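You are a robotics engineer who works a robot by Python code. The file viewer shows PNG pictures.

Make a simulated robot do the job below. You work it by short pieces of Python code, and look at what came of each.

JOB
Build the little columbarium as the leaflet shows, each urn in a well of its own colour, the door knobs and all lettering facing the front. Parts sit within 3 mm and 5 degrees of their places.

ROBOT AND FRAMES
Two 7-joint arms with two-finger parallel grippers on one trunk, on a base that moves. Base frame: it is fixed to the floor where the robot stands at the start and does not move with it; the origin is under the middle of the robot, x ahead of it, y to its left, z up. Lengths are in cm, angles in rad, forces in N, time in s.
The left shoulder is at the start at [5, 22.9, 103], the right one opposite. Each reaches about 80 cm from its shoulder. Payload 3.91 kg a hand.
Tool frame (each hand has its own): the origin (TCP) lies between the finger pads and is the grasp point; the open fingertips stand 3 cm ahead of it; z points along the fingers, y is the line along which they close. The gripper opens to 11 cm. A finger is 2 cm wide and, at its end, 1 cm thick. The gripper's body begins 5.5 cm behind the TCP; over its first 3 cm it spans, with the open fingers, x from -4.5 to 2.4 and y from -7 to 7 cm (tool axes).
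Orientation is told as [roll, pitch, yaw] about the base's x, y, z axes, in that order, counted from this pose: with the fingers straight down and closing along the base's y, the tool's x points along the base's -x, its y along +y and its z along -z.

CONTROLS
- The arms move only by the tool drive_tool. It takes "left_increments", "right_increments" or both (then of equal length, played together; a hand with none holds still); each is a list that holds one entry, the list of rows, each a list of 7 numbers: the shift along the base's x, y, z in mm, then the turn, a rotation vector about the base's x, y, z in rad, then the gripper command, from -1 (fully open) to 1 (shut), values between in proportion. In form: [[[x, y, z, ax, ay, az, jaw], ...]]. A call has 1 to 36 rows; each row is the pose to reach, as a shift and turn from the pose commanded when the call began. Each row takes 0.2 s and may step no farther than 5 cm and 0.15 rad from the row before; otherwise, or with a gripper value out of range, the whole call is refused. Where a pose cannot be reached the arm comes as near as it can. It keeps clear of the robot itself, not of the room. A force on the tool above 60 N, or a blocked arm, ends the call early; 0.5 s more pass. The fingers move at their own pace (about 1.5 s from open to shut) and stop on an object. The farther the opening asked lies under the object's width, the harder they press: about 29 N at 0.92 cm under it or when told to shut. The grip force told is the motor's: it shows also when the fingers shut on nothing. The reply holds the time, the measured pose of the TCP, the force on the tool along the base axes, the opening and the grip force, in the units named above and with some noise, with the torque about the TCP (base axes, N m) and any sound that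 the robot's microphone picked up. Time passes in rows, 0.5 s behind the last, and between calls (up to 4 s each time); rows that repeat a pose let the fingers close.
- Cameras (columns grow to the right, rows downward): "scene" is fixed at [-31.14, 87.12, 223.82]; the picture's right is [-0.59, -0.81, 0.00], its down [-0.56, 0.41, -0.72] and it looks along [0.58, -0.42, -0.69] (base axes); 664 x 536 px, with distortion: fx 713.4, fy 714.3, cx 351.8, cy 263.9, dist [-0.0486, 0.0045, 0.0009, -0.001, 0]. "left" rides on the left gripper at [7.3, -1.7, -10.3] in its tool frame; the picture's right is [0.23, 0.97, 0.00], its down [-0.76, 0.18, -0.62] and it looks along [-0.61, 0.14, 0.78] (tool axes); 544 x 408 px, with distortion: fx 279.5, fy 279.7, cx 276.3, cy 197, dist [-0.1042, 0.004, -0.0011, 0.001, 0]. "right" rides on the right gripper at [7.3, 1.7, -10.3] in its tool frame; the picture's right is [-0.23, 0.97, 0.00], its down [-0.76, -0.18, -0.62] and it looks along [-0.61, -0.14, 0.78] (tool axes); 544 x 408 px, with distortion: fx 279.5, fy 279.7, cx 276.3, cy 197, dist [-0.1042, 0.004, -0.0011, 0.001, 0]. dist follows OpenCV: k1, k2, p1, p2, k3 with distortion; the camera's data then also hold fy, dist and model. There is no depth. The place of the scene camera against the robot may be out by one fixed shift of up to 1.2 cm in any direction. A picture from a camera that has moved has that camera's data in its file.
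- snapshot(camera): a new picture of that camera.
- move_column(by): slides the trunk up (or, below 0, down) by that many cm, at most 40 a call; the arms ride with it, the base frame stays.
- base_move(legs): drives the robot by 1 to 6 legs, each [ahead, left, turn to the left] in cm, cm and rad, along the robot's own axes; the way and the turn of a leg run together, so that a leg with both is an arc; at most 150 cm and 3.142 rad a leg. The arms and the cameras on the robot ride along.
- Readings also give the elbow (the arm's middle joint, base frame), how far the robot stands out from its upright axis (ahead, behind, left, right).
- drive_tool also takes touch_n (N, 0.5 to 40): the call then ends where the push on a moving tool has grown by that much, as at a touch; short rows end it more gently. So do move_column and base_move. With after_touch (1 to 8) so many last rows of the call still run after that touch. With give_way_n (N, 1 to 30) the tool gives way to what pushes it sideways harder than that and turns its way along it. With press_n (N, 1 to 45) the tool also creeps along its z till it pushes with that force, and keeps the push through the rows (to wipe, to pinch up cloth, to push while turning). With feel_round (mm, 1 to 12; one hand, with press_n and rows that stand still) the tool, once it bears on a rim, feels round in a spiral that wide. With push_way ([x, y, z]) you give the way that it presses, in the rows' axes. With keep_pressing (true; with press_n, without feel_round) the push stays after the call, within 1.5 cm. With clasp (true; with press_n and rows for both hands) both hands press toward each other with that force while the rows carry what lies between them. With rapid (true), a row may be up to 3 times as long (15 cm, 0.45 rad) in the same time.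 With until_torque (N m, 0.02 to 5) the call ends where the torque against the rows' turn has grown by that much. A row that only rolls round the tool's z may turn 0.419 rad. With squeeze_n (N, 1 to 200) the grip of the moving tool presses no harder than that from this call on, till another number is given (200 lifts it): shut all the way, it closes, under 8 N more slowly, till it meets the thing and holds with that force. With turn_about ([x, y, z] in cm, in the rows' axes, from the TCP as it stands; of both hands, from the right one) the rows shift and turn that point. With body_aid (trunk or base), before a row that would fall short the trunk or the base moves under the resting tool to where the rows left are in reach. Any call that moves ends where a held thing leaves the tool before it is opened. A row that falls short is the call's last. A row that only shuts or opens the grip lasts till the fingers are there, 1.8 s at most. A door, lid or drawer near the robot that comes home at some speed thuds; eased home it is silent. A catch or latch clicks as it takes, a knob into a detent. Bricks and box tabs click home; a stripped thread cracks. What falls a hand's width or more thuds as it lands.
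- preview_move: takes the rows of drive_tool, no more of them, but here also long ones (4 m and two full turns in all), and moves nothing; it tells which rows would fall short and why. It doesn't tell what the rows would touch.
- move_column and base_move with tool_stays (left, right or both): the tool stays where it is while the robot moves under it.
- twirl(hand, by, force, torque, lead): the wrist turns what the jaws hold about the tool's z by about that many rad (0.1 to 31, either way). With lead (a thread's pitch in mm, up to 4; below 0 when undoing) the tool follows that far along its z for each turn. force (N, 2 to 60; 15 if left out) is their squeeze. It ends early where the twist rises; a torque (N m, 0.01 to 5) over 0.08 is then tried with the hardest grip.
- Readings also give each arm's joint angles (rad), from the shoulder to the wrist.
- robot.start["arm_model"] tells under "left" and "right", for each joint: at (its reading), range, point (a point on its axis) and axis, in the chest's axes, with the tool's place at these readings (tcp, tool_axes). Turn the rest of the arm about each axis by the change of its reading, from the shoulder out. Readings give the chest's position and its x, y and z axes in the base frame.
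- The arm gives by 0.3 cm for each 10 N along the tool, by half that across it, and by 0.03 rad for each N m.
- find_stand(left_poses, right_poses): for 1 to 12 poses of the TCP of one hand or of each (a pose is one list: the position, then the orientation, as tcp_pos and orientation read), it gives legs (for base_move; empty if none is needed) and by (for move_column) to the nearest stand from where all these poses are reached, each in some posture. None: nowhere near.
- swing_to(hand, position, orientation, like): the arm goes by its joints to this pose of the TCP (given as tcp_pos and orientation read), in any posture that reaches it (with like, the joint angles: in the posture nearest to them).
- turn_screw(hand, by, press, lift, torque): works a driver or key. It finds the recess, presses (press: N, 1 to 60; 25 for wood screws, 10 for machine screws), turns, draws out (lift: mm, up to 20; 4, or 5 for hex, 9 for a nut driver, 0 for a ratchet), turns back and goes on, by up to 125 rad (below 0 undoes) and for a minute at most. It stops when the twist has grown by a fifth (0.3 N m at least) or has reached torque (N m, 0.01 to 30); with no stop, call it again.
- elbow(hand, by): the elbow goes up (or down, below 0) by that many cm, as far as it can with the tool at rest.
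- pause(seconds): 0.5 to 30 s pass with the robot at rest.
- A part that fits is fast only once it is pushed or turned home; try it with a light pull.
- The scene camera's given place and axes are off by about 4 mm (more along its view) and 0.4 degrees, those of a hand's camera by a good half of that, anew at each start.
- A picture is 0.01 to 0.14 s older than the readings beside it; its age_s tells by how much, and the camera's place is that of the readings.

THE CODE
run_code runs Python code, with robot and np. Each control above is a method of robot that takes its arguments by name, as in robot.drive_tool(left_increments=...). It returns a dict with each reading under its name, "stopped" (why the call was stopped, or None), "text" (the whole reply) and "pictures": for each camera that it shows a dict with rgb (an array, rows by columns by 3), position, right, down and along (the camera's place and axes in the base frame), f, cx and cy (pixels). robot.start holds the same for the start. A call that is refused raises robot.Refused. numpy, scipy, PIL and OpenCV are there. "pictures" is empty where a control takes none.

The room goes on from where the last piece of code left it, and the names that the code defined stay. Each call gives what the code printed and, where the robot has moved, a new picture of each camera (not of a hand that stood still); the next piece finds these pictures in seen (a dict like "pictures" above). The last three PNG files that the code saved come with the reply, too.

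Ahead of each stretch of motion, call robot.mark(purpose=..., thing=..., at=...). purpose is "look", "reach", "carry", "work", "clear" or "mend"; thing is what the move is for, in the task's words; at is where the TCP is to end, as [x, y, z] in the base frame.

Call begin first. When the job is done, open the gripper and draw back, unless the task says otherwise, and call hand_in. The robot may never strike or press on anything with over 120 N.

Request:
begin()

```text
The code runs in /workdir/runs/start0.
time_s: 0.0
left_tcp_pos: [38.22, 16.92, 112.66]
left_orientation: [0.0, -0.001, 0.001]
left_contact_force: [0.4, -0.2, -0.2]
left_torque: [-0.02, -0.01, 0.0]
left_grip_width: 10.99
left_grip_force: 0.1
left_joint angles: [2.183, 0.668, -1.431, 1.656, -1.0, 2.011, -1.988]
left_elbow: [25.86, 40.91, 117.84]
right_tcp_pos: [30.94, -16.97, 112.0]
right_orientation: [0.0, 0.0, 0.001]
right_contact_force: [-0.1, -0.3, 0.1]
right_torque: [0.01, 0.03, 0.01]
right_grip_width: 10.99
right_grip_force: 0.2
right_joint angles: [2.175, 0.759, -1.3, 1.909, -0.864, 2.011, -1.763]
right_elbow: [24.29, -42.69, 116.97]
trunk travel left (down, up): [-25.0, 25.3]
robot x, y, heading: [-0.06, 0.01, 0.002]
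stands out: [42.6, 29.5, 47.1, 49.4]
chest position: [-0.04, 0.04, 103.02]
chest axes: [[1.0, 0.0, 0.0], [0.0, 1.0, 0.0], [0.0, 0.0, 1.0]]
at 0 s; pictures: scene, right, left
```

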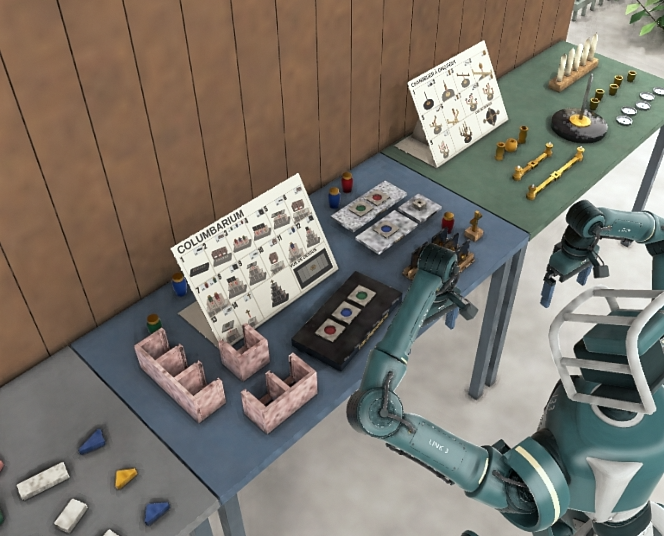

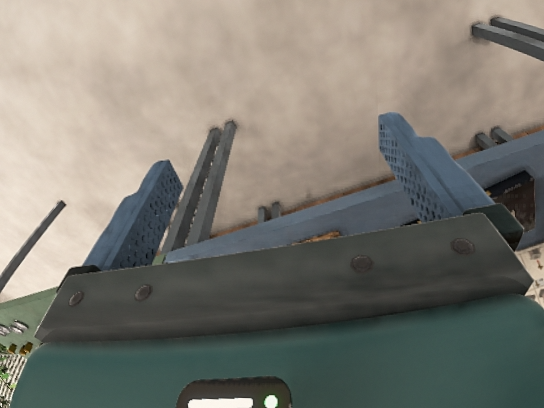

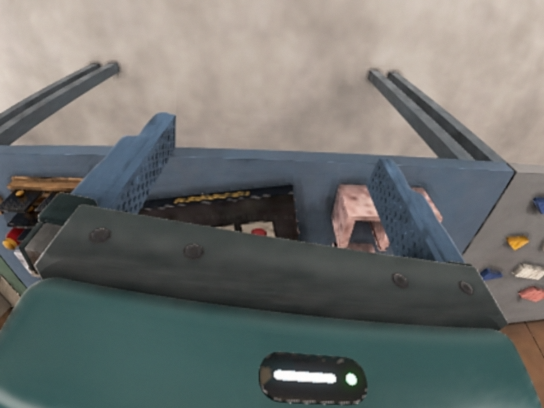

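```python
import numpy as np, cv2
from PIL import Image
print(robot.start.keys())
print(robot.start['text'])
P=robot.start['pictures']
for k,v in P.items():
    print(k,{a:b for a,b in v.items() if a!='rgb'})
print(robot.start['arm_model'])
def crop(img,x0,y0,x1,y1,s,name):
    im=cv2.resize(np.ascontiguousarray(img[y0:y1,x0:x1]),None,fx=s,fy=s,interpolation=cv2.INTER_CUBIC)
    Image.fromarray(im).save(name)
sc=P['scene']['rgb']
crop(sc,160,160,350,360,6,'a.png')
crop(sc,280,150,520,380,5,'b.png')
crop(sc,110,260,340,450,5,'c.png')
```

```text
dict_keys(['stopped', 'text', 'time_s', 'left_tcp_pos', 'left_orientation', 'left_contact_force', 'left_torque', 'left_grip_width', 'left_grip_force', 'left_joint angles', 'left_elbow', 'right_tcp_pos', 'right_orientation', 'right_contact_force', 'right_torque', 'right_grip_width', 'right_grip_force', 'right_joint angles', 'right_elbow', 'trunk travel left (down, up)', 'robot x, y, heading', 'stands out', 'chest position', 'chest axes', 'pictures', 'arm_model'])
time_s: 0.0
left_tcp_pos: [38.22, 16.92, 112.66]
left_orientation: [0.0, -0.001, 0.001]
left_contact_force: [0.4, -0.2, -0.2]
left_torque: [-0.02, -0.01, 0.0]
left_grip_width: 10.99
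left_grip_force: 0.1
left_joint angles: [2.183, 0.668, -1.431, 1.656, -1.0, 2.011, -1.988]
left_elbow: [25.86, 40.91, 117.84]
right_tcp_pos: [30.94, -16.97, 112.0]
right_orientation: [0.0, 0.0, 0.001]
right_contact_force: [-0.1, -0.3, 0.1]
right_torque: [0.01, 0.03, 0.01]
right_grip_width: 10.99
right_grip_force: 0.2
right_joint angles: [2.175, 0.759, -1.3, 1.909, -0.864, 2.011, -1.763]
right_elbow: [24.29, -42.69, 116.97]
trunk travel left (down, up): [-25.0, 25.3]
robot x, y, heading: [-0.06, 0.01, 0.002]
stands out: [42.6, 29.5, 47.1, 49.4]
chest position: [-0.04, 0.04, 103.02]
chest axes: [[1.0, 0.0, 0.0], [0.0, 1.0, 0.0], [0.0, 0.0, 1.0]]
scene {'position': array([-31.14,  87.12, 223.82]), 'right': array([-0.5865, -0.81  ,  0.    ]), 'down': array([-0.5602,  0.4056, -0.7222]), 'along': array([ 0.585 , -0.4236, -0.6916]), 'f': 713.4, 'cx': 351.8, 'cy': 263.9, 'fy': 714.3, 'dist': array([-0.0486,  0.0045,  0.0009, -0.001 ,  0.    ]), 'model': 'radial', 'age_s': 0.052}
right {'position': array([ 23.68, -15.32, 122.24]), 'right': array([0.2271, 0.9739, 0.0027]), 'down': array([ 0.7607, -0.1792,  0.6239]), 'along': array([ 0.6081, -0.1397, -0.7815]), 'f': 279.5, 'cx': 276.3, 'cy': 197.0, 'fy': 279.7, 'dist': array([-0.1042,  0.004 , -0.0011,  0.001 ,  0.    ]), 'model': 'radial', 'age_s': 0.051}
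left {'position': array([ 30.66,  15.05, 122.93]), 'right': array([-2.280e-01,  9.737e-01,  4.000e-04]), 'down': array([0.7612, 0.1781, 0.6236]), 'along': array([ 0.6071,  0.1425, -0.7817]), 'f': 279.5, 'cx': 276.3, 'cy': 197.0, 'fy': 279.7, 'dist': array([-0.1042,  0.004 , -0.0011,  0.001 ,  0.    ]), 'model': 'radial', 'age_s': 0.053}
{'left': {'at': [2.18306, 0.66829, -1.43187, 1.65667, -1.00042, 2.00992, -1.98706], 'range': [[-1.15192, 2.96706], [-0.40143, 2.56563], [-2.56563, 2.56563], [0.03491, 2.51327], [-2.86234, 2.86234], [-2.00713, 2.00713], [-3.00197, 3.00197]], 'point': [[5.0, 16.46, 0.0], [5.0, 22.9, 0.0], [10.97, 28.66, 4.2], [25.76, 40.55, 14.92], [30.62, 33.71, 19.98], [38.09, 16.83, 28.66], [38.09, 16.82, 23.16]], 'axis': [[0.0, -1.0, 0.0], [-0.5747, 0.0, 0.8184], [-0.6423, -0.6196, -0.4511], [0.6394, -0.1087, -0.7611], [-0.3659, 0.8276, -0.4256], [0.9144, 0.4047, 0.0009], [-0.0011, 0.0001, 1.0]], 'slides': [False, False, False, False, False, False, False], 'tcp': [38.11, 16.82, 9.66], 'tool_axes': [[-1.0, -0.0004, -0.0011], [-0.0004, 1.0, -0.0001], [0.0011, -0.0001, -1.0]]}, 'right': {'at': [2.17433, 0.75835, -1.29957, 1.90956, -0.86446, 2.00992, -1.76278], 'range': [[-1.15192, 2.96706], [-0.40143, 2.56563], [-2.56563, 2.56563], [0.03491, 2.51327], [-2.86234, 2.86234], [-2.00713, 2.00713], [-3.00197, 3.00197]], 'point': [[5.0, -16.46, 0.0], [5.0, -22.9, 0.0], [10.56, -29.3, 3.83], [24.32, -42.82, 13.97], [27.36, -35.13, 19.23], [30.88, -17.01, 27.92], [30.88, -17.0, 22.42]], 'axis': [[0.0, -1.0, 0.0], [0.5676, 0.0, -0.8233], [0.5977, -0.6878, 0.412], [-0.6985, -0.1945, 0.6886], [0.1725, 0.8882, 0.4259], [-0.9817, 0.1904, 0.0005], [-0.0003, 0.0008, -1.0]], 'slides': [False, False, False, False, False, False, False], 'tcp': [30.87, -16.99, 8.92], 'tool_axes':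 [[-1.0, -0.0003, 0.0003], [-0.0003, 1.0, 0.0008], [-0.0003, 0.0008, -1.0]]}}
at 0 s; pictures: a.png, b.png, c.png
```

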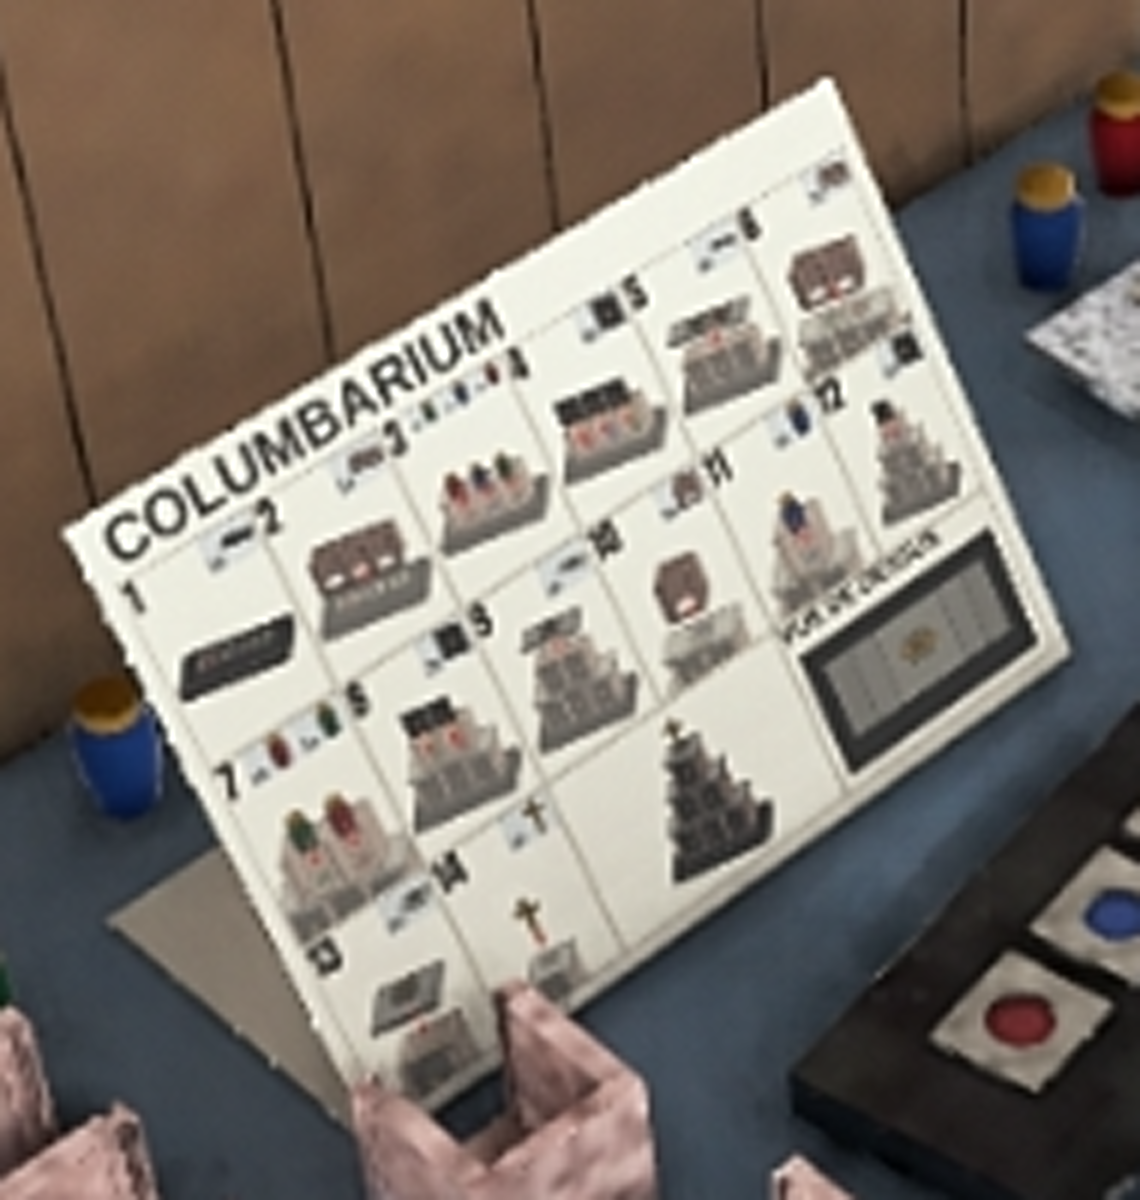

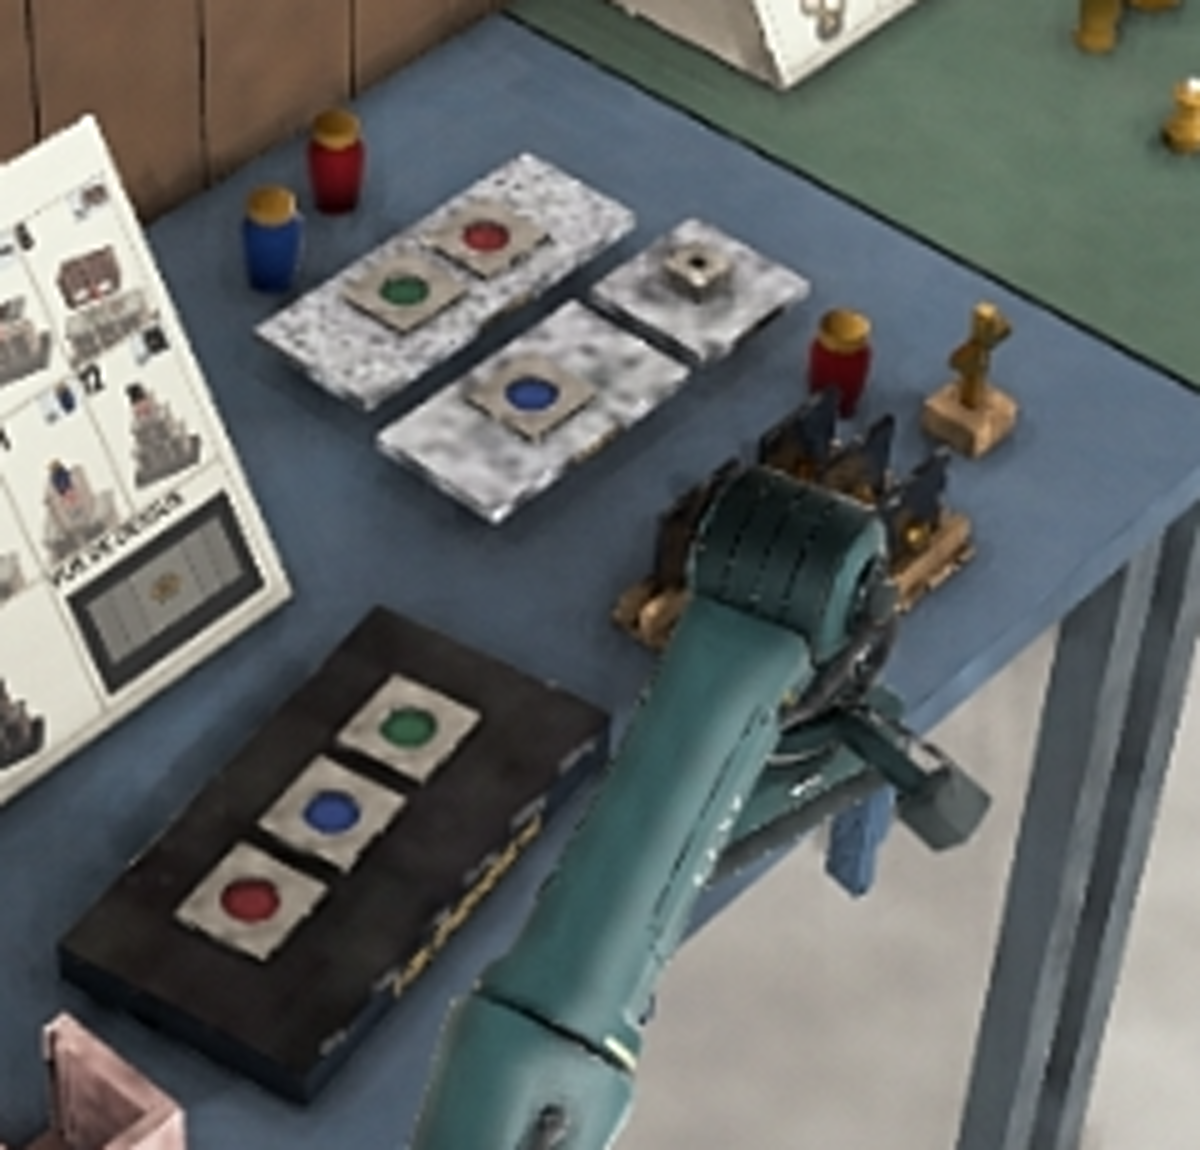

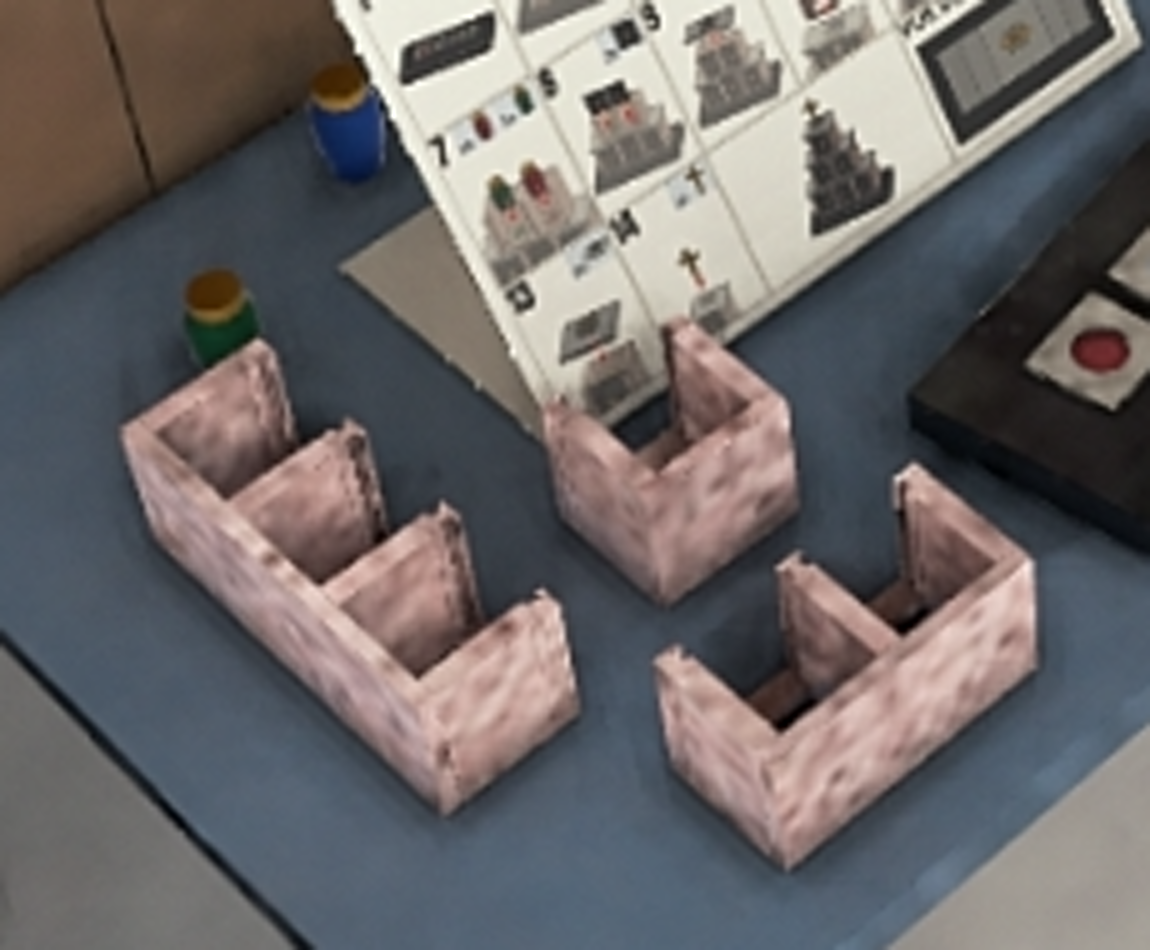

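```python
import os, pickle
from scipy.spatial.transform import Rotation as Rot
from scipy.optimize import least_squares
np.set_printoptions(precision=3,suppress=True,linewidth=150)
def K(c): return np.array([[c['f'],0,c['cx']],[0,c.get('fy',c['f']),c['cy']],[0,0,1.]])
def Rc(c):
    M=np.array([c['right'],c['down'],c['along']],float)
    u,s,vt=np.linalg.svd(M); return u@vt
def ray(c,uv):
    uv=np.array(uv,float).reshape(-1,1,2)
    n=cv2.undistortPointsIter(uv,K(c),np.array(c['dist'],float),None,None,(cv2.TERM_CRITERIA_COUNT|cv2.TERM_CRITERIA_EPS,50,1e-9)).reshape(-1,2)
    d=np.c_[n,np.ones(len(n))]@Rc(c)
    return d/np.linalg.norm(d,axis=1)[:,None]
def onz(c,uv,z):
    d=ray(c,uv); p=np.array(c['position'],float)
    return (p+d*((z-p[2])/d[:,2])[:,None]).squeeze()
def proj(c,X):
    X=np.array(X,float).reshape(-1,3)
    q=(X-np.array(c['position']))@Rc(c).T
    x=q[:,0]/q[:,2]; y=q[:,1]/q[:,2]; r2=x*x+y*y
    k1,k2,p1,p2,k3=c['dist']
    f=1+k1*r2+k2*r2*r2+k3*r2**3
    xd=x*f+2*p1*x*y+p2*(r2+2*x*x); yd=y*f+p1*(r2+2*y*y)+2*p2*x*y
    return np.c_[c['f']*xd+c['cx'],c.get('fy',c['f'])*yd+c['cy']].squeeze()
def tri(obs):
    A=np.zeros((3,3));b=np.zeros(3)
    for c,uv in obs:
        d=ray(c,uv)[0];M=np.eye(3)-np.outer(d,d);A+=M;b+=M@np.array(c['position'])
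    X=np.linalg.solve(A,b)
    return X,[np.round(proj(c,X)-np.array(uv),1) for c,uv in obs]
def avg(cam,n=8):
    L=[robot.snapshot(camera=cam)['pictures'][cam] for i in range(n)]
    c=dict(L[-1]); c['rgb']=np.mean([l['rgb'].astype(float) for l in L],0).round().astype(np.uint8)
    for k in ('position','right','down','along'): c[k]=np.mean([l[k] for l in L],0)
    return c
def zoom(c,x0,y0,x1,y1,s,name,grid=10,gamma=1.0,pts=None,lines=None):
    img=c['rgb'] if isinstance(c,dict) else c
    im=np.ascontiguousarray(img[y0:y1,x0:x1])
    im=(255*(im/255.)**gamma).astype(np.uint8)
    im=cv2.resize(im,None,fx=s,fy=s,interpolation=cv2.INTER_CUBIC)
    f=lambda p:(int(round(((p[0]-x0+.5)*s-.5)*16)),int(round(((p[1]-y0+.5)*s-.5)*16)))
    if grid:
        for x in range((x0//grid+1)*grid,x1,grid):
            X=int((x-x0+.5)*s); cv2.line(im,(X,0),(X,8),(255,255,0),1); cv2.putText(im,str(x),(X-12,20),0,0.4,(255,255,0),1)
        for y in range((y0//grid+1)*grid,y1,grid):
            Y=int((y-y0+.5)*s); cv2.line(im,(0,Y),(8,Y),(255,255,0),1); cv2.putText(im,str(y),(10,Y+4),0,0.4,(255,255,0),1)
    if pts is not None:
        for p in np.array(pts).reshape(-1,2): cv2.circle(im,f(p),40,(0,255,0),1,cv2.LINE_AA,4)
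    if lines is not None:
        for a,b in lines: cv2.line(im,f(a),f(b),(0,255,0),1,cv2.LINE_AA,4)
    Image.fromarray(im).save(name)
S0=avg('scene');L0=avg('left');R0=avg('right')
zoom(L0,0,130,544,330,2.5,'a.png',grid=20,gamma=.8)
zoom(R0,150,100,544,300,3,'b.png',grid=20,gamma=.8)
zoom(S0,60,130,560,520,2.6,'c.png',grid=20,gamma=.8)
```

```text
at 0 s; pictures: a.png, b.png, c.png
```

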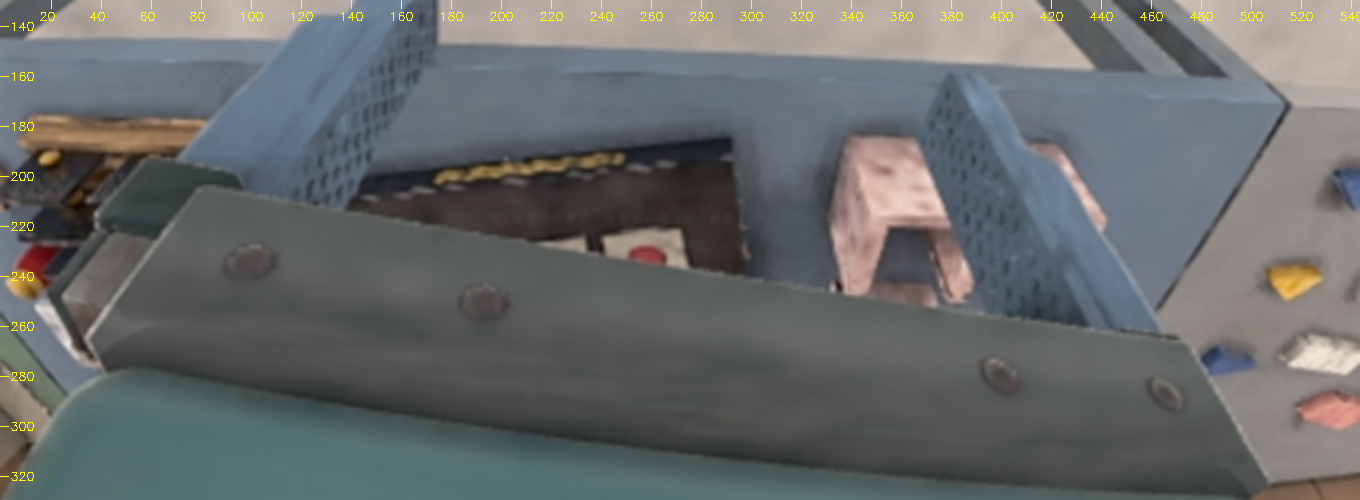

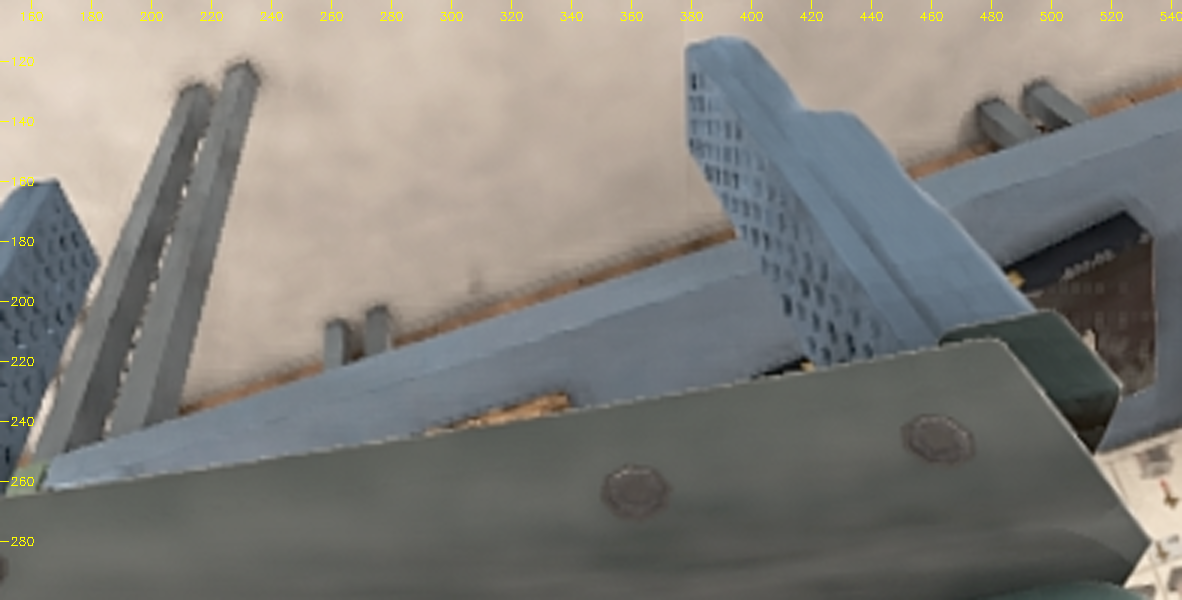

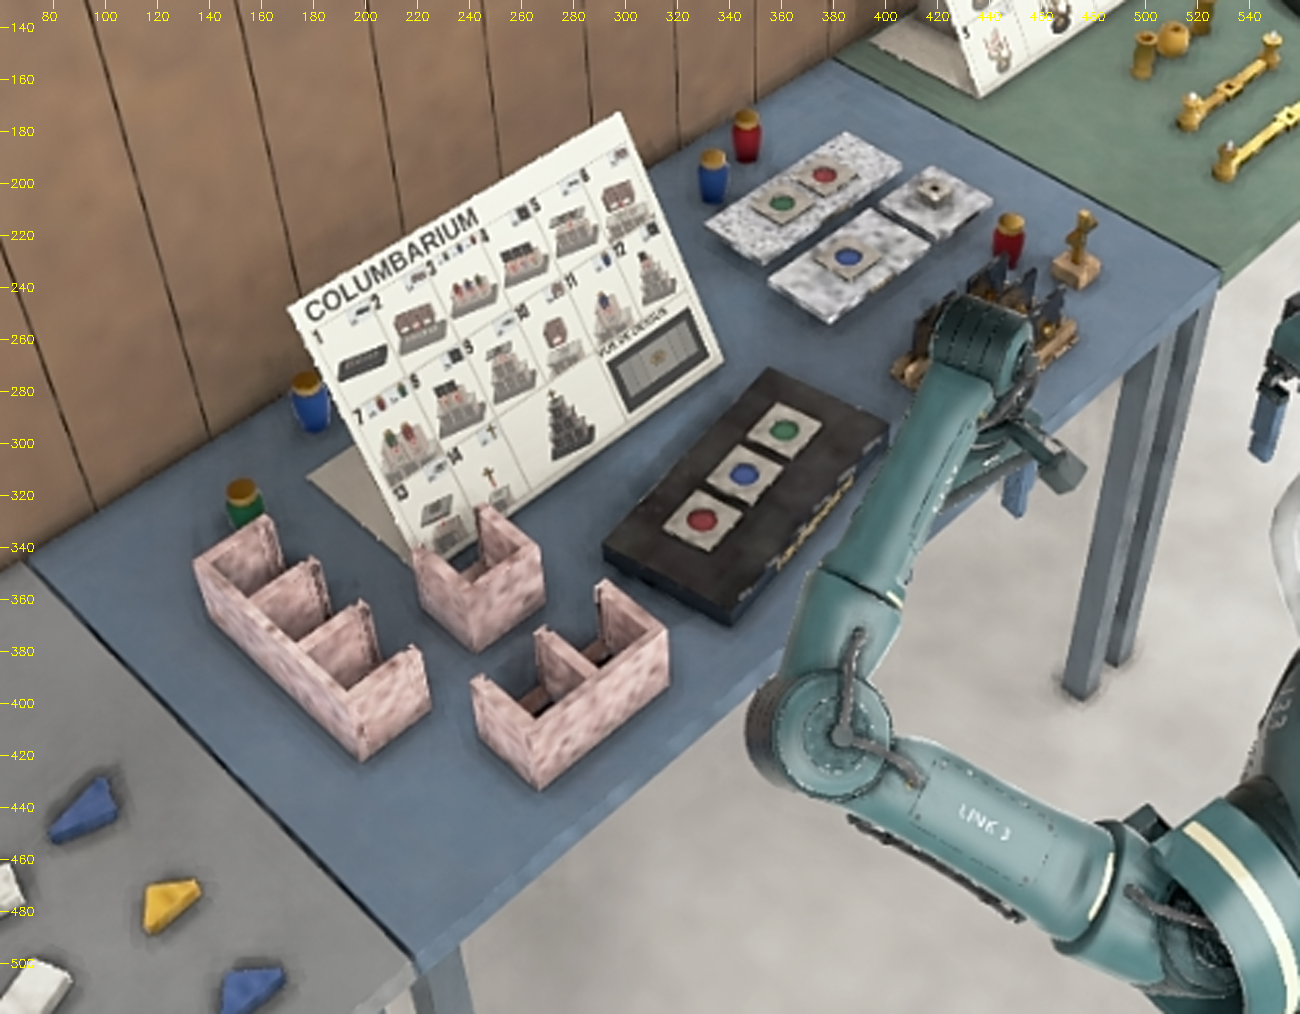

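```python
print('red well',tri([(S0,(329.6,329.6)),(L0,(258.5,232))]))
print('base FL bottom',tri([(S0,(340.5,370.5)),(L0,(292,184.5)),(R0,(525,170))]))
print('base FL top',tri([(S0,(341,363)),(L0,(293,193)),(R0,(534,178))]))
print('wall2 corner bottom',tri([(S0,(316.5,393)),(L0,(338,184))]))
print('wall2 corner top',tri([(S0,(316.5,372)),(L0,(332,217))]))
print('table corner',tri([(S0,(219,497)),(L0,(514,172))]))
```

```text
red well (array([70.357, 20.678, 84.158]), [array([0.1, 0.5]), array([-0.3,  0.6])])
base FL bottom (array([59.583, 24.799, 81.6  ]), [array([0.3, 0.2]), array([0. , 1.5]), array([-0.3, -0.9])])
base FL top (array([59.458, 24.7  , 84.429]), [array([0.3, 0.8]), array([-0.6,  1.9]), array([ 0.1, -0.8])])
wall2 corner bottom (array([57.838, 33.24 , 80.868]), [array([0.2, 0.5]), array([-0.2,  0.6])])
wall2 corner top (array([59.8  , 31.96 , 87.199]), [array([-0.8, -2.3]), array([ 1.1, -3.1])])
table corner (array([46.764, 65.83 , 81.605]), [array([0.8, 1.2]), array([-0.3,  1.5])])
at 0 s; pictures: none, as the robot has not moved
```

```python
def ortho(c,z,x0,x1,y0,y1,s,name=None,gamma=1.0,grid=5,lines=None,pts=None):
    # image up = +x, image left = +y
    xs=np.arange(x1,x0,-1/s); ys=np.arange(y1,y0,-1/s)
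    X,Y=np.meshgrid(xs,ys,indexing='ij')
    W=np.c_[X.ravel(),Y.ravel(),np.full(X.size,z)]
    uv=proj(c,W).reshape(X.shape+(2,)).astype(np.float32)
    q=((W-np.array(c['position']))@Rc(c).T); bad=((q[:,2]<=0)|(np.hypot(q[:,0],q[:,1])>1.7*q[:,2])).reshape(X.shape)
    im=cv2.remap(c['rgb'],uv[...,0],uv[...,1],cv2.INTER_CUBIC); im[bad]=0
    im=(255*(im/255.)**gamma).astype(np.uint8)
    f=lambda p:(int(round((y1-p[1])*s*16)),int(round((x1-p[0])*s*16)))
    if grid:
        for x in np.arange(np.ceil(x0/grid)*grid,x1,grid):
            r=int(round((x1-x)*s)); cv2.line(im,(0,r),(8,r),(255,255,0),1); cv2.putText(im,'%g'%x,(10,r+4),0,0.4,(255,255,0),1)
            for y in np.arange(np.ceil(y0/grid)*grid,y1,grid):
                cv2.drawMarker(im,(int(round((y1-y)*s)),r),(255,255,0),cv2.MARKER_CROSS,5,1)
        for y in np.arange(np.ceil(y0/grid)*grid,y1,grid):
            cc=int(round((y1-y)*s)); cv2.line(im,(cc,0),(cc,8),(255,255,0),1); cv2.putText(im,'%g'%y,(cc-10,20),0,0.4,(255,255,0),1)
    if lines is not None:
        for a,b in lines: cv2.line(im,f(a),f(b),(0,255,0),1,cv2.LINE_AA,4)
    if pts is not None:
        for p in pts: cv2.circle(im,f(p),40,(0,255,0),1,cv2.LINE_AA,4)
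    if name: Image.fromarray(im).save(name)
    return im
ortho(S0,81.3,40,115,-45,70,12,'a.png',gamma=.8);
zoom(S0,390,200,500,300,10,'b.png',gamma=.7)
```

```text
at 0 s; pictures: a.png, b.png
```

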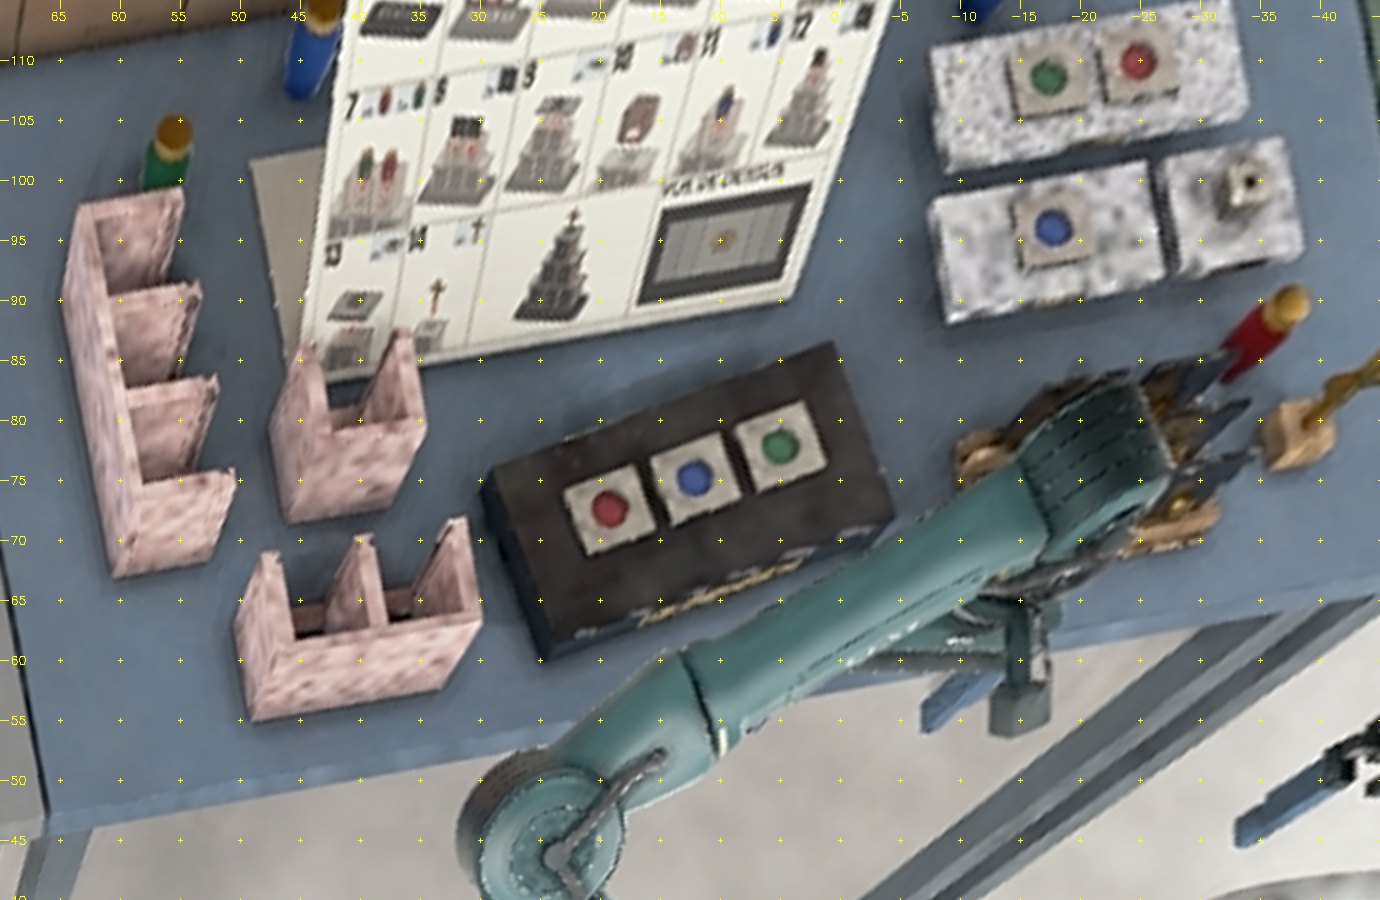

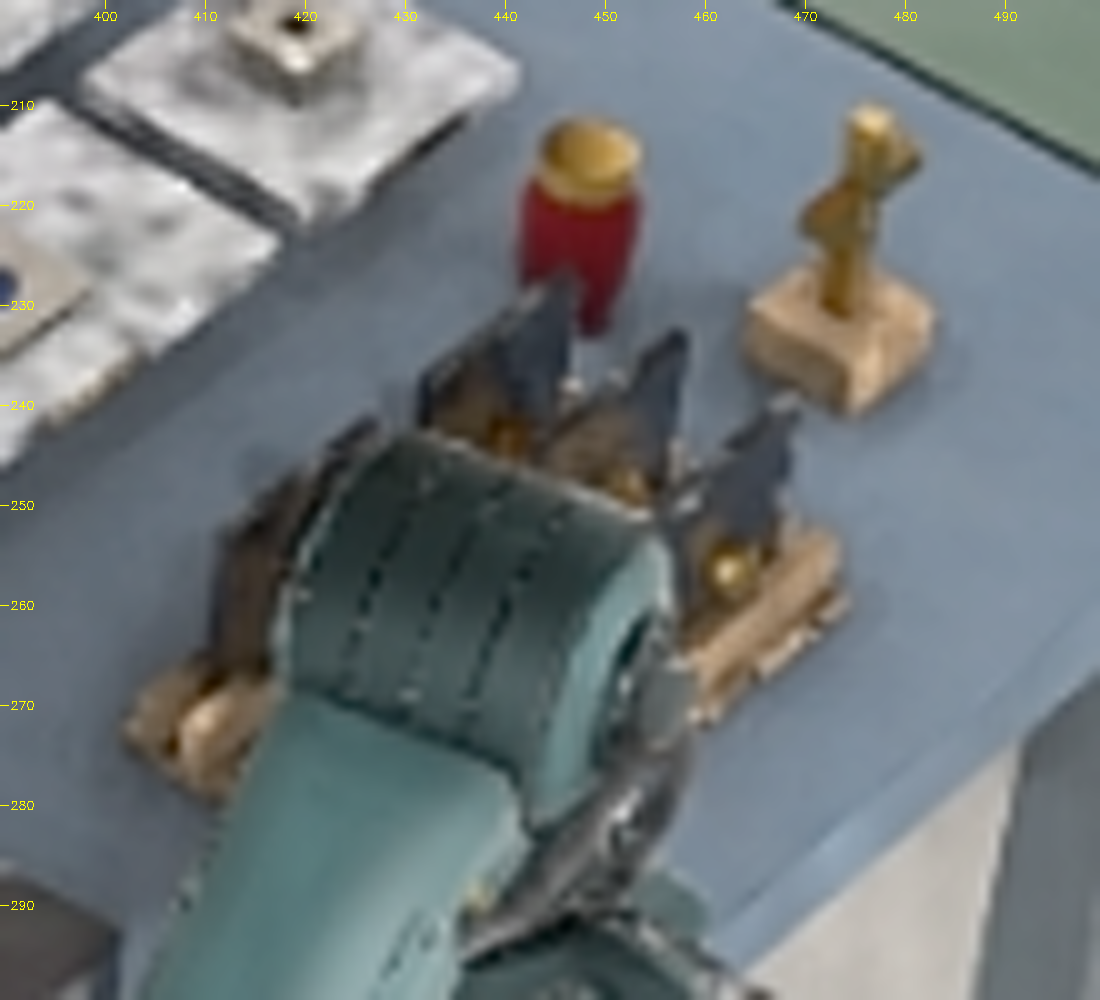

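```python
ZT=81.3
for n,uv in dict(FL=(219,497),FR=(527.5,233.5),BR=(380.5,152),BL=(70,344)).items(): print(n,onz(S0,uv,ZT))
for n,uv in dict(g=(154,333),b=(181,293),b2=(334,205),r=(347,189),r2=(446.5,231),cross=(473.5,235)).items(): print(n,onz(S0,uv,ZT))
zoom(S0,440,180,664,536,3,'a.png',grid=20,gamma=.8)
AM=robot.start['arm_model']
def fk(h,q,full=False):
    m=AM[h]; R=np.eye(3); t=np.zeros(3); pts=[];axs=[]
    for i in range(7):
        a=np.array(m['axis'][i]);a=a/np.linalg.norm(a); p=np.array(m['point'][i])
        pts.append(R@p+t);axs.append(R@a)
        Ri=Rot.from_rotvec(a*(q[i]-m['at'][i])).as_matrix()
        t=t+R@(p-Ri@p); R=R@Ri
    X=R@np.array(m['tcp'])+t; A=R@np.array(m['tool_axes']).T
    return (X,A,np.array(pts),np.array(axs)) if full else (X,A)
T0=np.diag([-1.,1,-1])
def rpy2R(o): return Rot.from_euler('xyz',o).as_matrix()@T0
def R2rpy(R): return Rot.from_matrix(R@T0).as_euler('xyz')
print(fk('left',robot.start['left_joint angles']))
for h,ps in (('right',[[114,-12,86,0,0,0.17]]),('right',[[119,-21,86,0,0,0.17]]),('left',[[108,45,86,0,0,0.17]]),('left',[[79,56,88,0,0,0.17]])):
    r=robot.find_stand(**{h+'_poses':ps}); print(r['text'])
```

```text
FL [47.271 65.796 81.3  ]
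FR [ 68.935 -51.185  81.3  ]
BR [128.874 -41.013  81.3  ]
BL [108.052  76.848  81.3  ]
g [98.674 57.376 81.3  ]
b [107.776  45.075  81.3  ]
b2 [114.494 -11.384  81.3  ]
r [118.761 -19.5    81.3  ]
r2 [ 84.226 -31.948  81.3  ]
cross [ 78.056 -37.363  81.3  ]
(array([38.098, 16.823,  9.687]), array([[-1.   ,  0.001,  0.001],
       [ 0.001,  1.   , -0.   ],
       [-0.001, -0.   , -1.   ]]))
legs: [[45.0, -15.0, 0.0], [0.0, 0.0, 1.571]]
by: -10.0
legs: [[45.0, -22.5, 0.0], [0.0, 0.0, 1.571]]
by: -10.0
legs: [[37.5, 15.0, 0.0], [0.0, 0.0, -1.047]]
by: -10.0
legs: [[30.0, 15.0, 0.0]]
by: 0.0
at 0 s; pictures: scene, a.png
```

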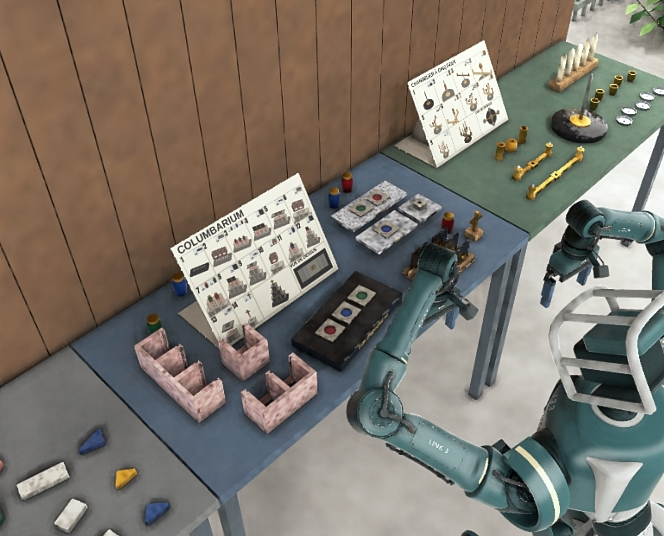

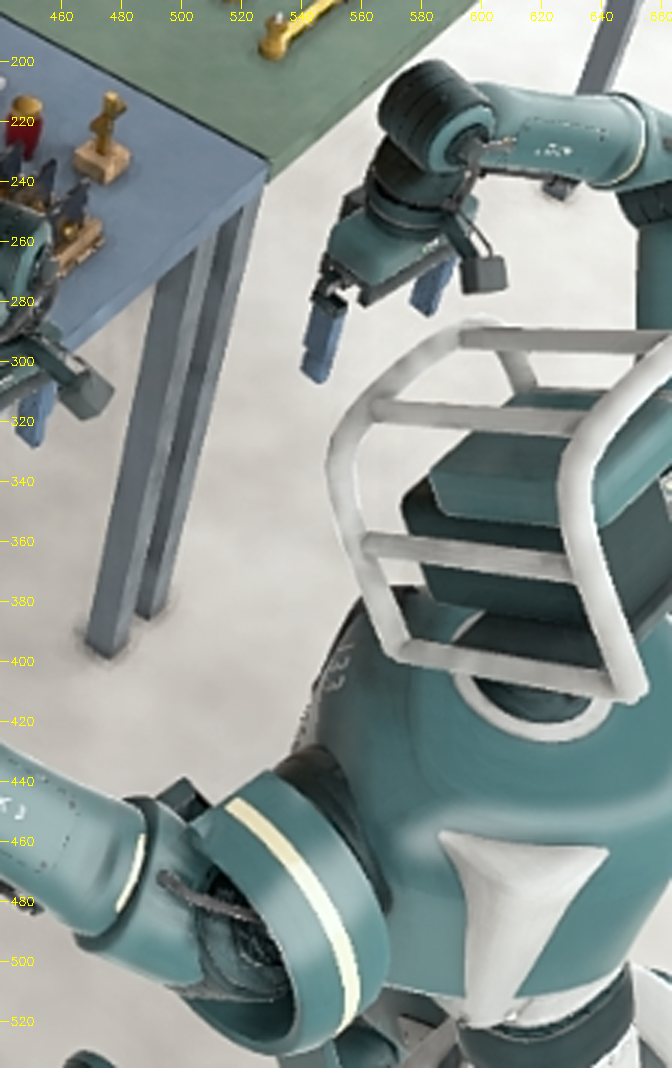

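```python
TH=0.183; TO=np.array([58.1,7.3,0])
Rz=lambda a:Rot.from_rotvec([0,0,a]).as_matrix()
def T2B(u,v,z=ZT): return TO+Rz(TH)@np.array([u,v,z])
def B2T(p): p=np.array(p,float); return (p-TO)@Rz(TH)
def leaf(p):
    u,v,w,h,t,a=p
    o=T2B(u,v,ZT+0.2); R=Rz(TH+a); ex=R@np.array([0,-1,0]); ey=R@np.array([np.cos(t),0,np.sin(t)])
    return o,ex,ey
def res(p):
    o,ex,ey=leaf(p);w,h=p[2],p[3]
    X=[o+ex*w/2,o+ex*w/2+ey*h,o-ex*w/2+ey*h]
    r=(proj(S0,X)-np.array([(338,268.7),(297.7,172.6),(170.2,248.2)])).ravel()
    # left edge passes (215.5,338)
    a,b=proj(S0,[o-ex*w/2,o-ex*w/2+ey*h]); d=(b-a)/np.linalg.norm(b-a); q=np.array([215.8,338])-a
    return np.r_[r,d[0]*q[1]-d[1]*q[0],p[5]*100]
s=least_squares(res,[25,10,40,30,1,0]);print(s.x,s.fun)
LF=s.x
def rect(c,o,ex,ey,w,h,s,name,gamma=1):
    a,b=np.meshgrid(np.arange(0,w,1/s),np.arange(h,0,-1/s))
    W=o+a.reshape(-1,1)*ex+b.reshape(-1,1)*ey
    uv=proj(c,W).reshape(a.shape+(2,)).astype(np.float32)
    im=cv2.remap(c['rgb'],uv[...,0],uv[...,1],cv2.INTER_LANCZOS4)
    im=(255*(im/255.)**gamma).astype(np.uint8)
    if name: Image.fromarray(im).save(name)
    return im
o,ex,ey=leaf(LF); print(o,o+ey*LF[3])
rect(S0,o-ex*LF[2]/2,ex,ey,LF[2],LF[3],34,'a.png');
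```

```text
[30.811 12.324 42.073 30.304  1.059 -0.002] [-0.036  0.015 -0.034 -0.13   0.01   0.129 -0.061 -0.159]
[86.153 25.025 81.5  ] [100.753  27.703 107.92 ]
at 0 s; pictures: a.png
```

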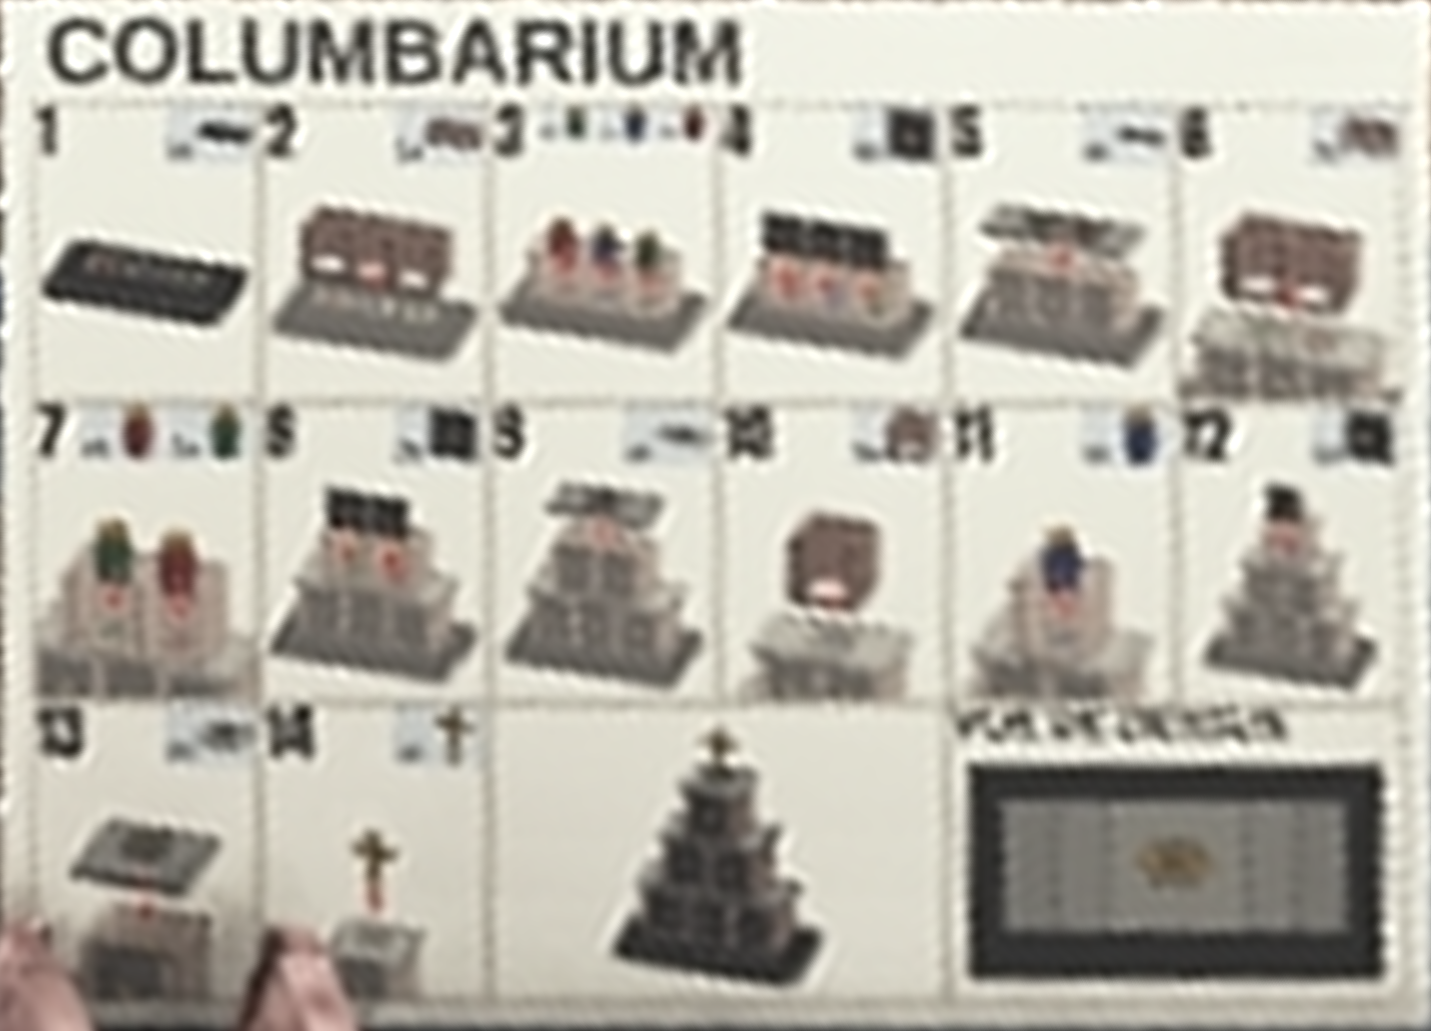

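```python
for uv in [(553,383),(543,405),(536,435),(548,335),(596,520),(648,500),(560,533),(575,515),(470,532)]:
    d=ray(S0,uv)[0]; p=S0['position']; h=d[:2]/np.linalg.norm(d[:2]); n=np.array([-h[1],h[0]])
    t=-(p[:2]@d[:2])/(d[:2]@d[:2]); print(uv,'offset',round(float(p[:2]@n),1),'n',n,'pt',p+t*d)
r=robot.snapshot(camera='left'); print(r.keys()); print(r['text'])
zoom(S0,440,420,664,536,6,'a.png',grid=20,gamma=.7)
```

```text
(553, 383) offset 15.0 n [0.874 0.485] pt [ 13.144   7.292 113.005]
(543, 405) offset 15.5 n [0.872 0.49 ] pt [ 13.554   7.62  105.582]
(536, 435) offset 15.0 n [0.874 0.485] pt [13.149  7.295 95.004]
(548, 335) offset 18.4 n [0.856 0.517] pt [ 15.77    9.535 126.179]
(596, 520) offset -3.1 n [0.952 0.305] pt [-2.936 -0.94  73.151]
(648, 500) offset -10.0 n [0.973 0.232] pt [-9.773 -2.334 91.059]
(560, 533) offset 2.7 n [0.931 0.364] pt [ 2.503  0.978 60.033]
(575, 515) offset 1.4 n [0.937 0.35 ] pt [ 1.265  0.473 70.518]
(470, 532) offset 23.1 n [0.828 0.561] pt [19.145 12.986 47.492]
dict_keys(['stopped', 'text', 'taken', 'pictures'])
taken
at 0 s; pictures: a.png
```

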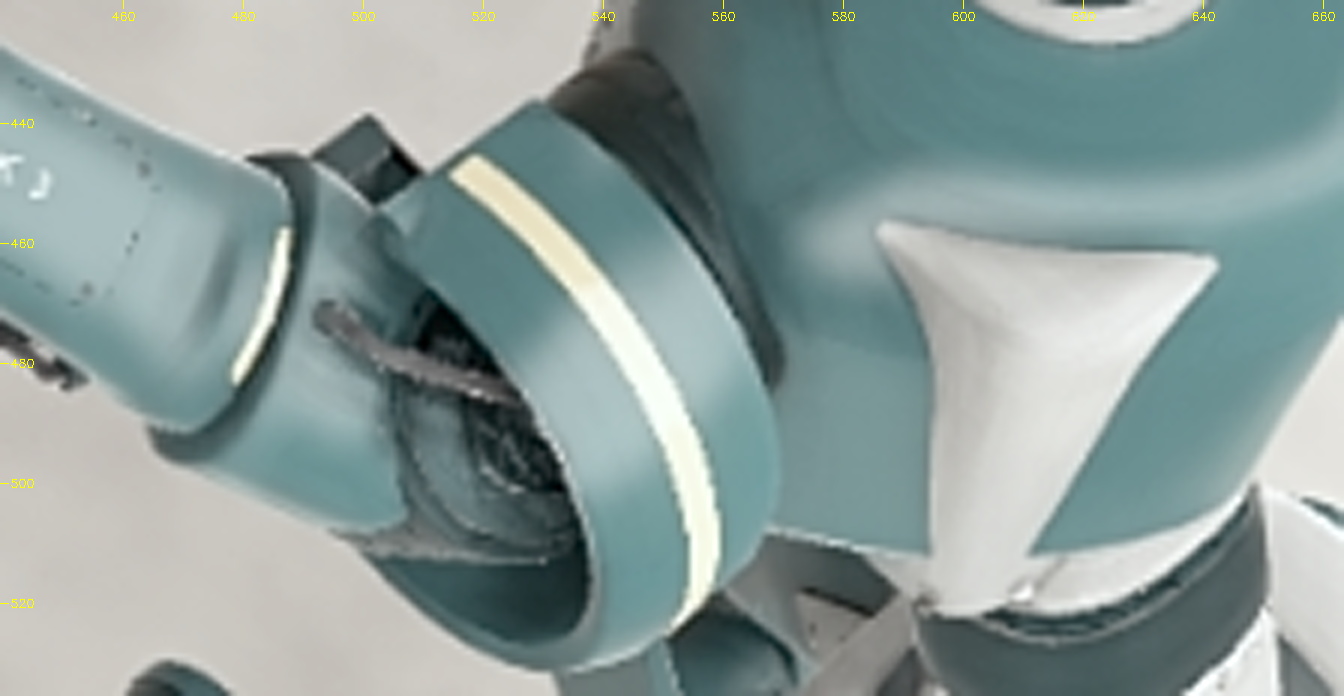

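```python
ST=dict(robot.start)
def upd(r,show=True):
    for k,v in r.items():
        if k not in('pictures','text','stopped'): ST[k]=v
    if show: print(r['text'])
    return r
def base_to(u,v,dth=0.0,**kw):
    x,y,h=ST['robot x, y, heading']; tgt=T2B(u,v)[:2]; th=TH+dth-h
    d=(Rz(-h-th/2)@np.r_[tgt-np.array([x,y]),0])[:2]
    if abs(th)>1e-4: d=d*(th/2)/np.sin(th/2)
    return upd(robot.base_move(legs=[[float(d[0]),float(d[1]),float(th)]],**kw))
robot.mark(purpose='reach',thing='the table with the columbarium parts',at=[60.6,28.0,112.7])
base_to(-32,3)
S1=avg('scene');L1=avg('left');R1=avg('right')
zoom(L1,0,0,544,300,2.5,'a.png',grid=20,gamma=.8)
zoom(R1,0,0,544,300,2.5,'b.png',grid=20,gamma=.8)
```

```text
time_s: 2.1
left_tcp_pos: [60.84, 27.82, 112.62]
left_orientation: [0.002, -0.001, 0.18]
left_contact_force: [-0.3, 0.0, -0.6]
left_torque: [-0.02, -0.03, 0.0]
left_grip_width: 10.99
left_grip_force: 0.0
left_joint angles: [2.183, 0.668, -1.431, 1.656, -1.0, 2.011, -1.986]
left_elbow: [44.49, 49.06, 117.85]
right_tcp_pos: [59.7, -6.7, 111.89]
right_orientation: [0.0, 0.0, 0.179]
right_contact_force: [0.5, 0.1, 0.3]
right_torque: [0.01, 0.0, -0.01]
right_grip_width: 10.99
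right_grip_force: 0.0
right_joint angles: [2.175, 0.757, -1.3, 1.909, -0.864, 2.011, -1.763]
right_elbow: [57.85, -33.16, 117.02]
trunk travel left (down, up): [-25.0, 25.3]
robot x, y, heading: [26.21, 4.59, 0.18]
stands out: [42.6, 29.5, 47.1, 49.4]
chest position: [26.34, 4.4, 103.04]
chest axes: [[0.9838, 0.1791, -0.0002], [-0.1791, 0.9838, -0.0001], [0.0002, 0.0001, 1.0]]
at 2 s; pictures: scene, right, left, a.png, b.png
```

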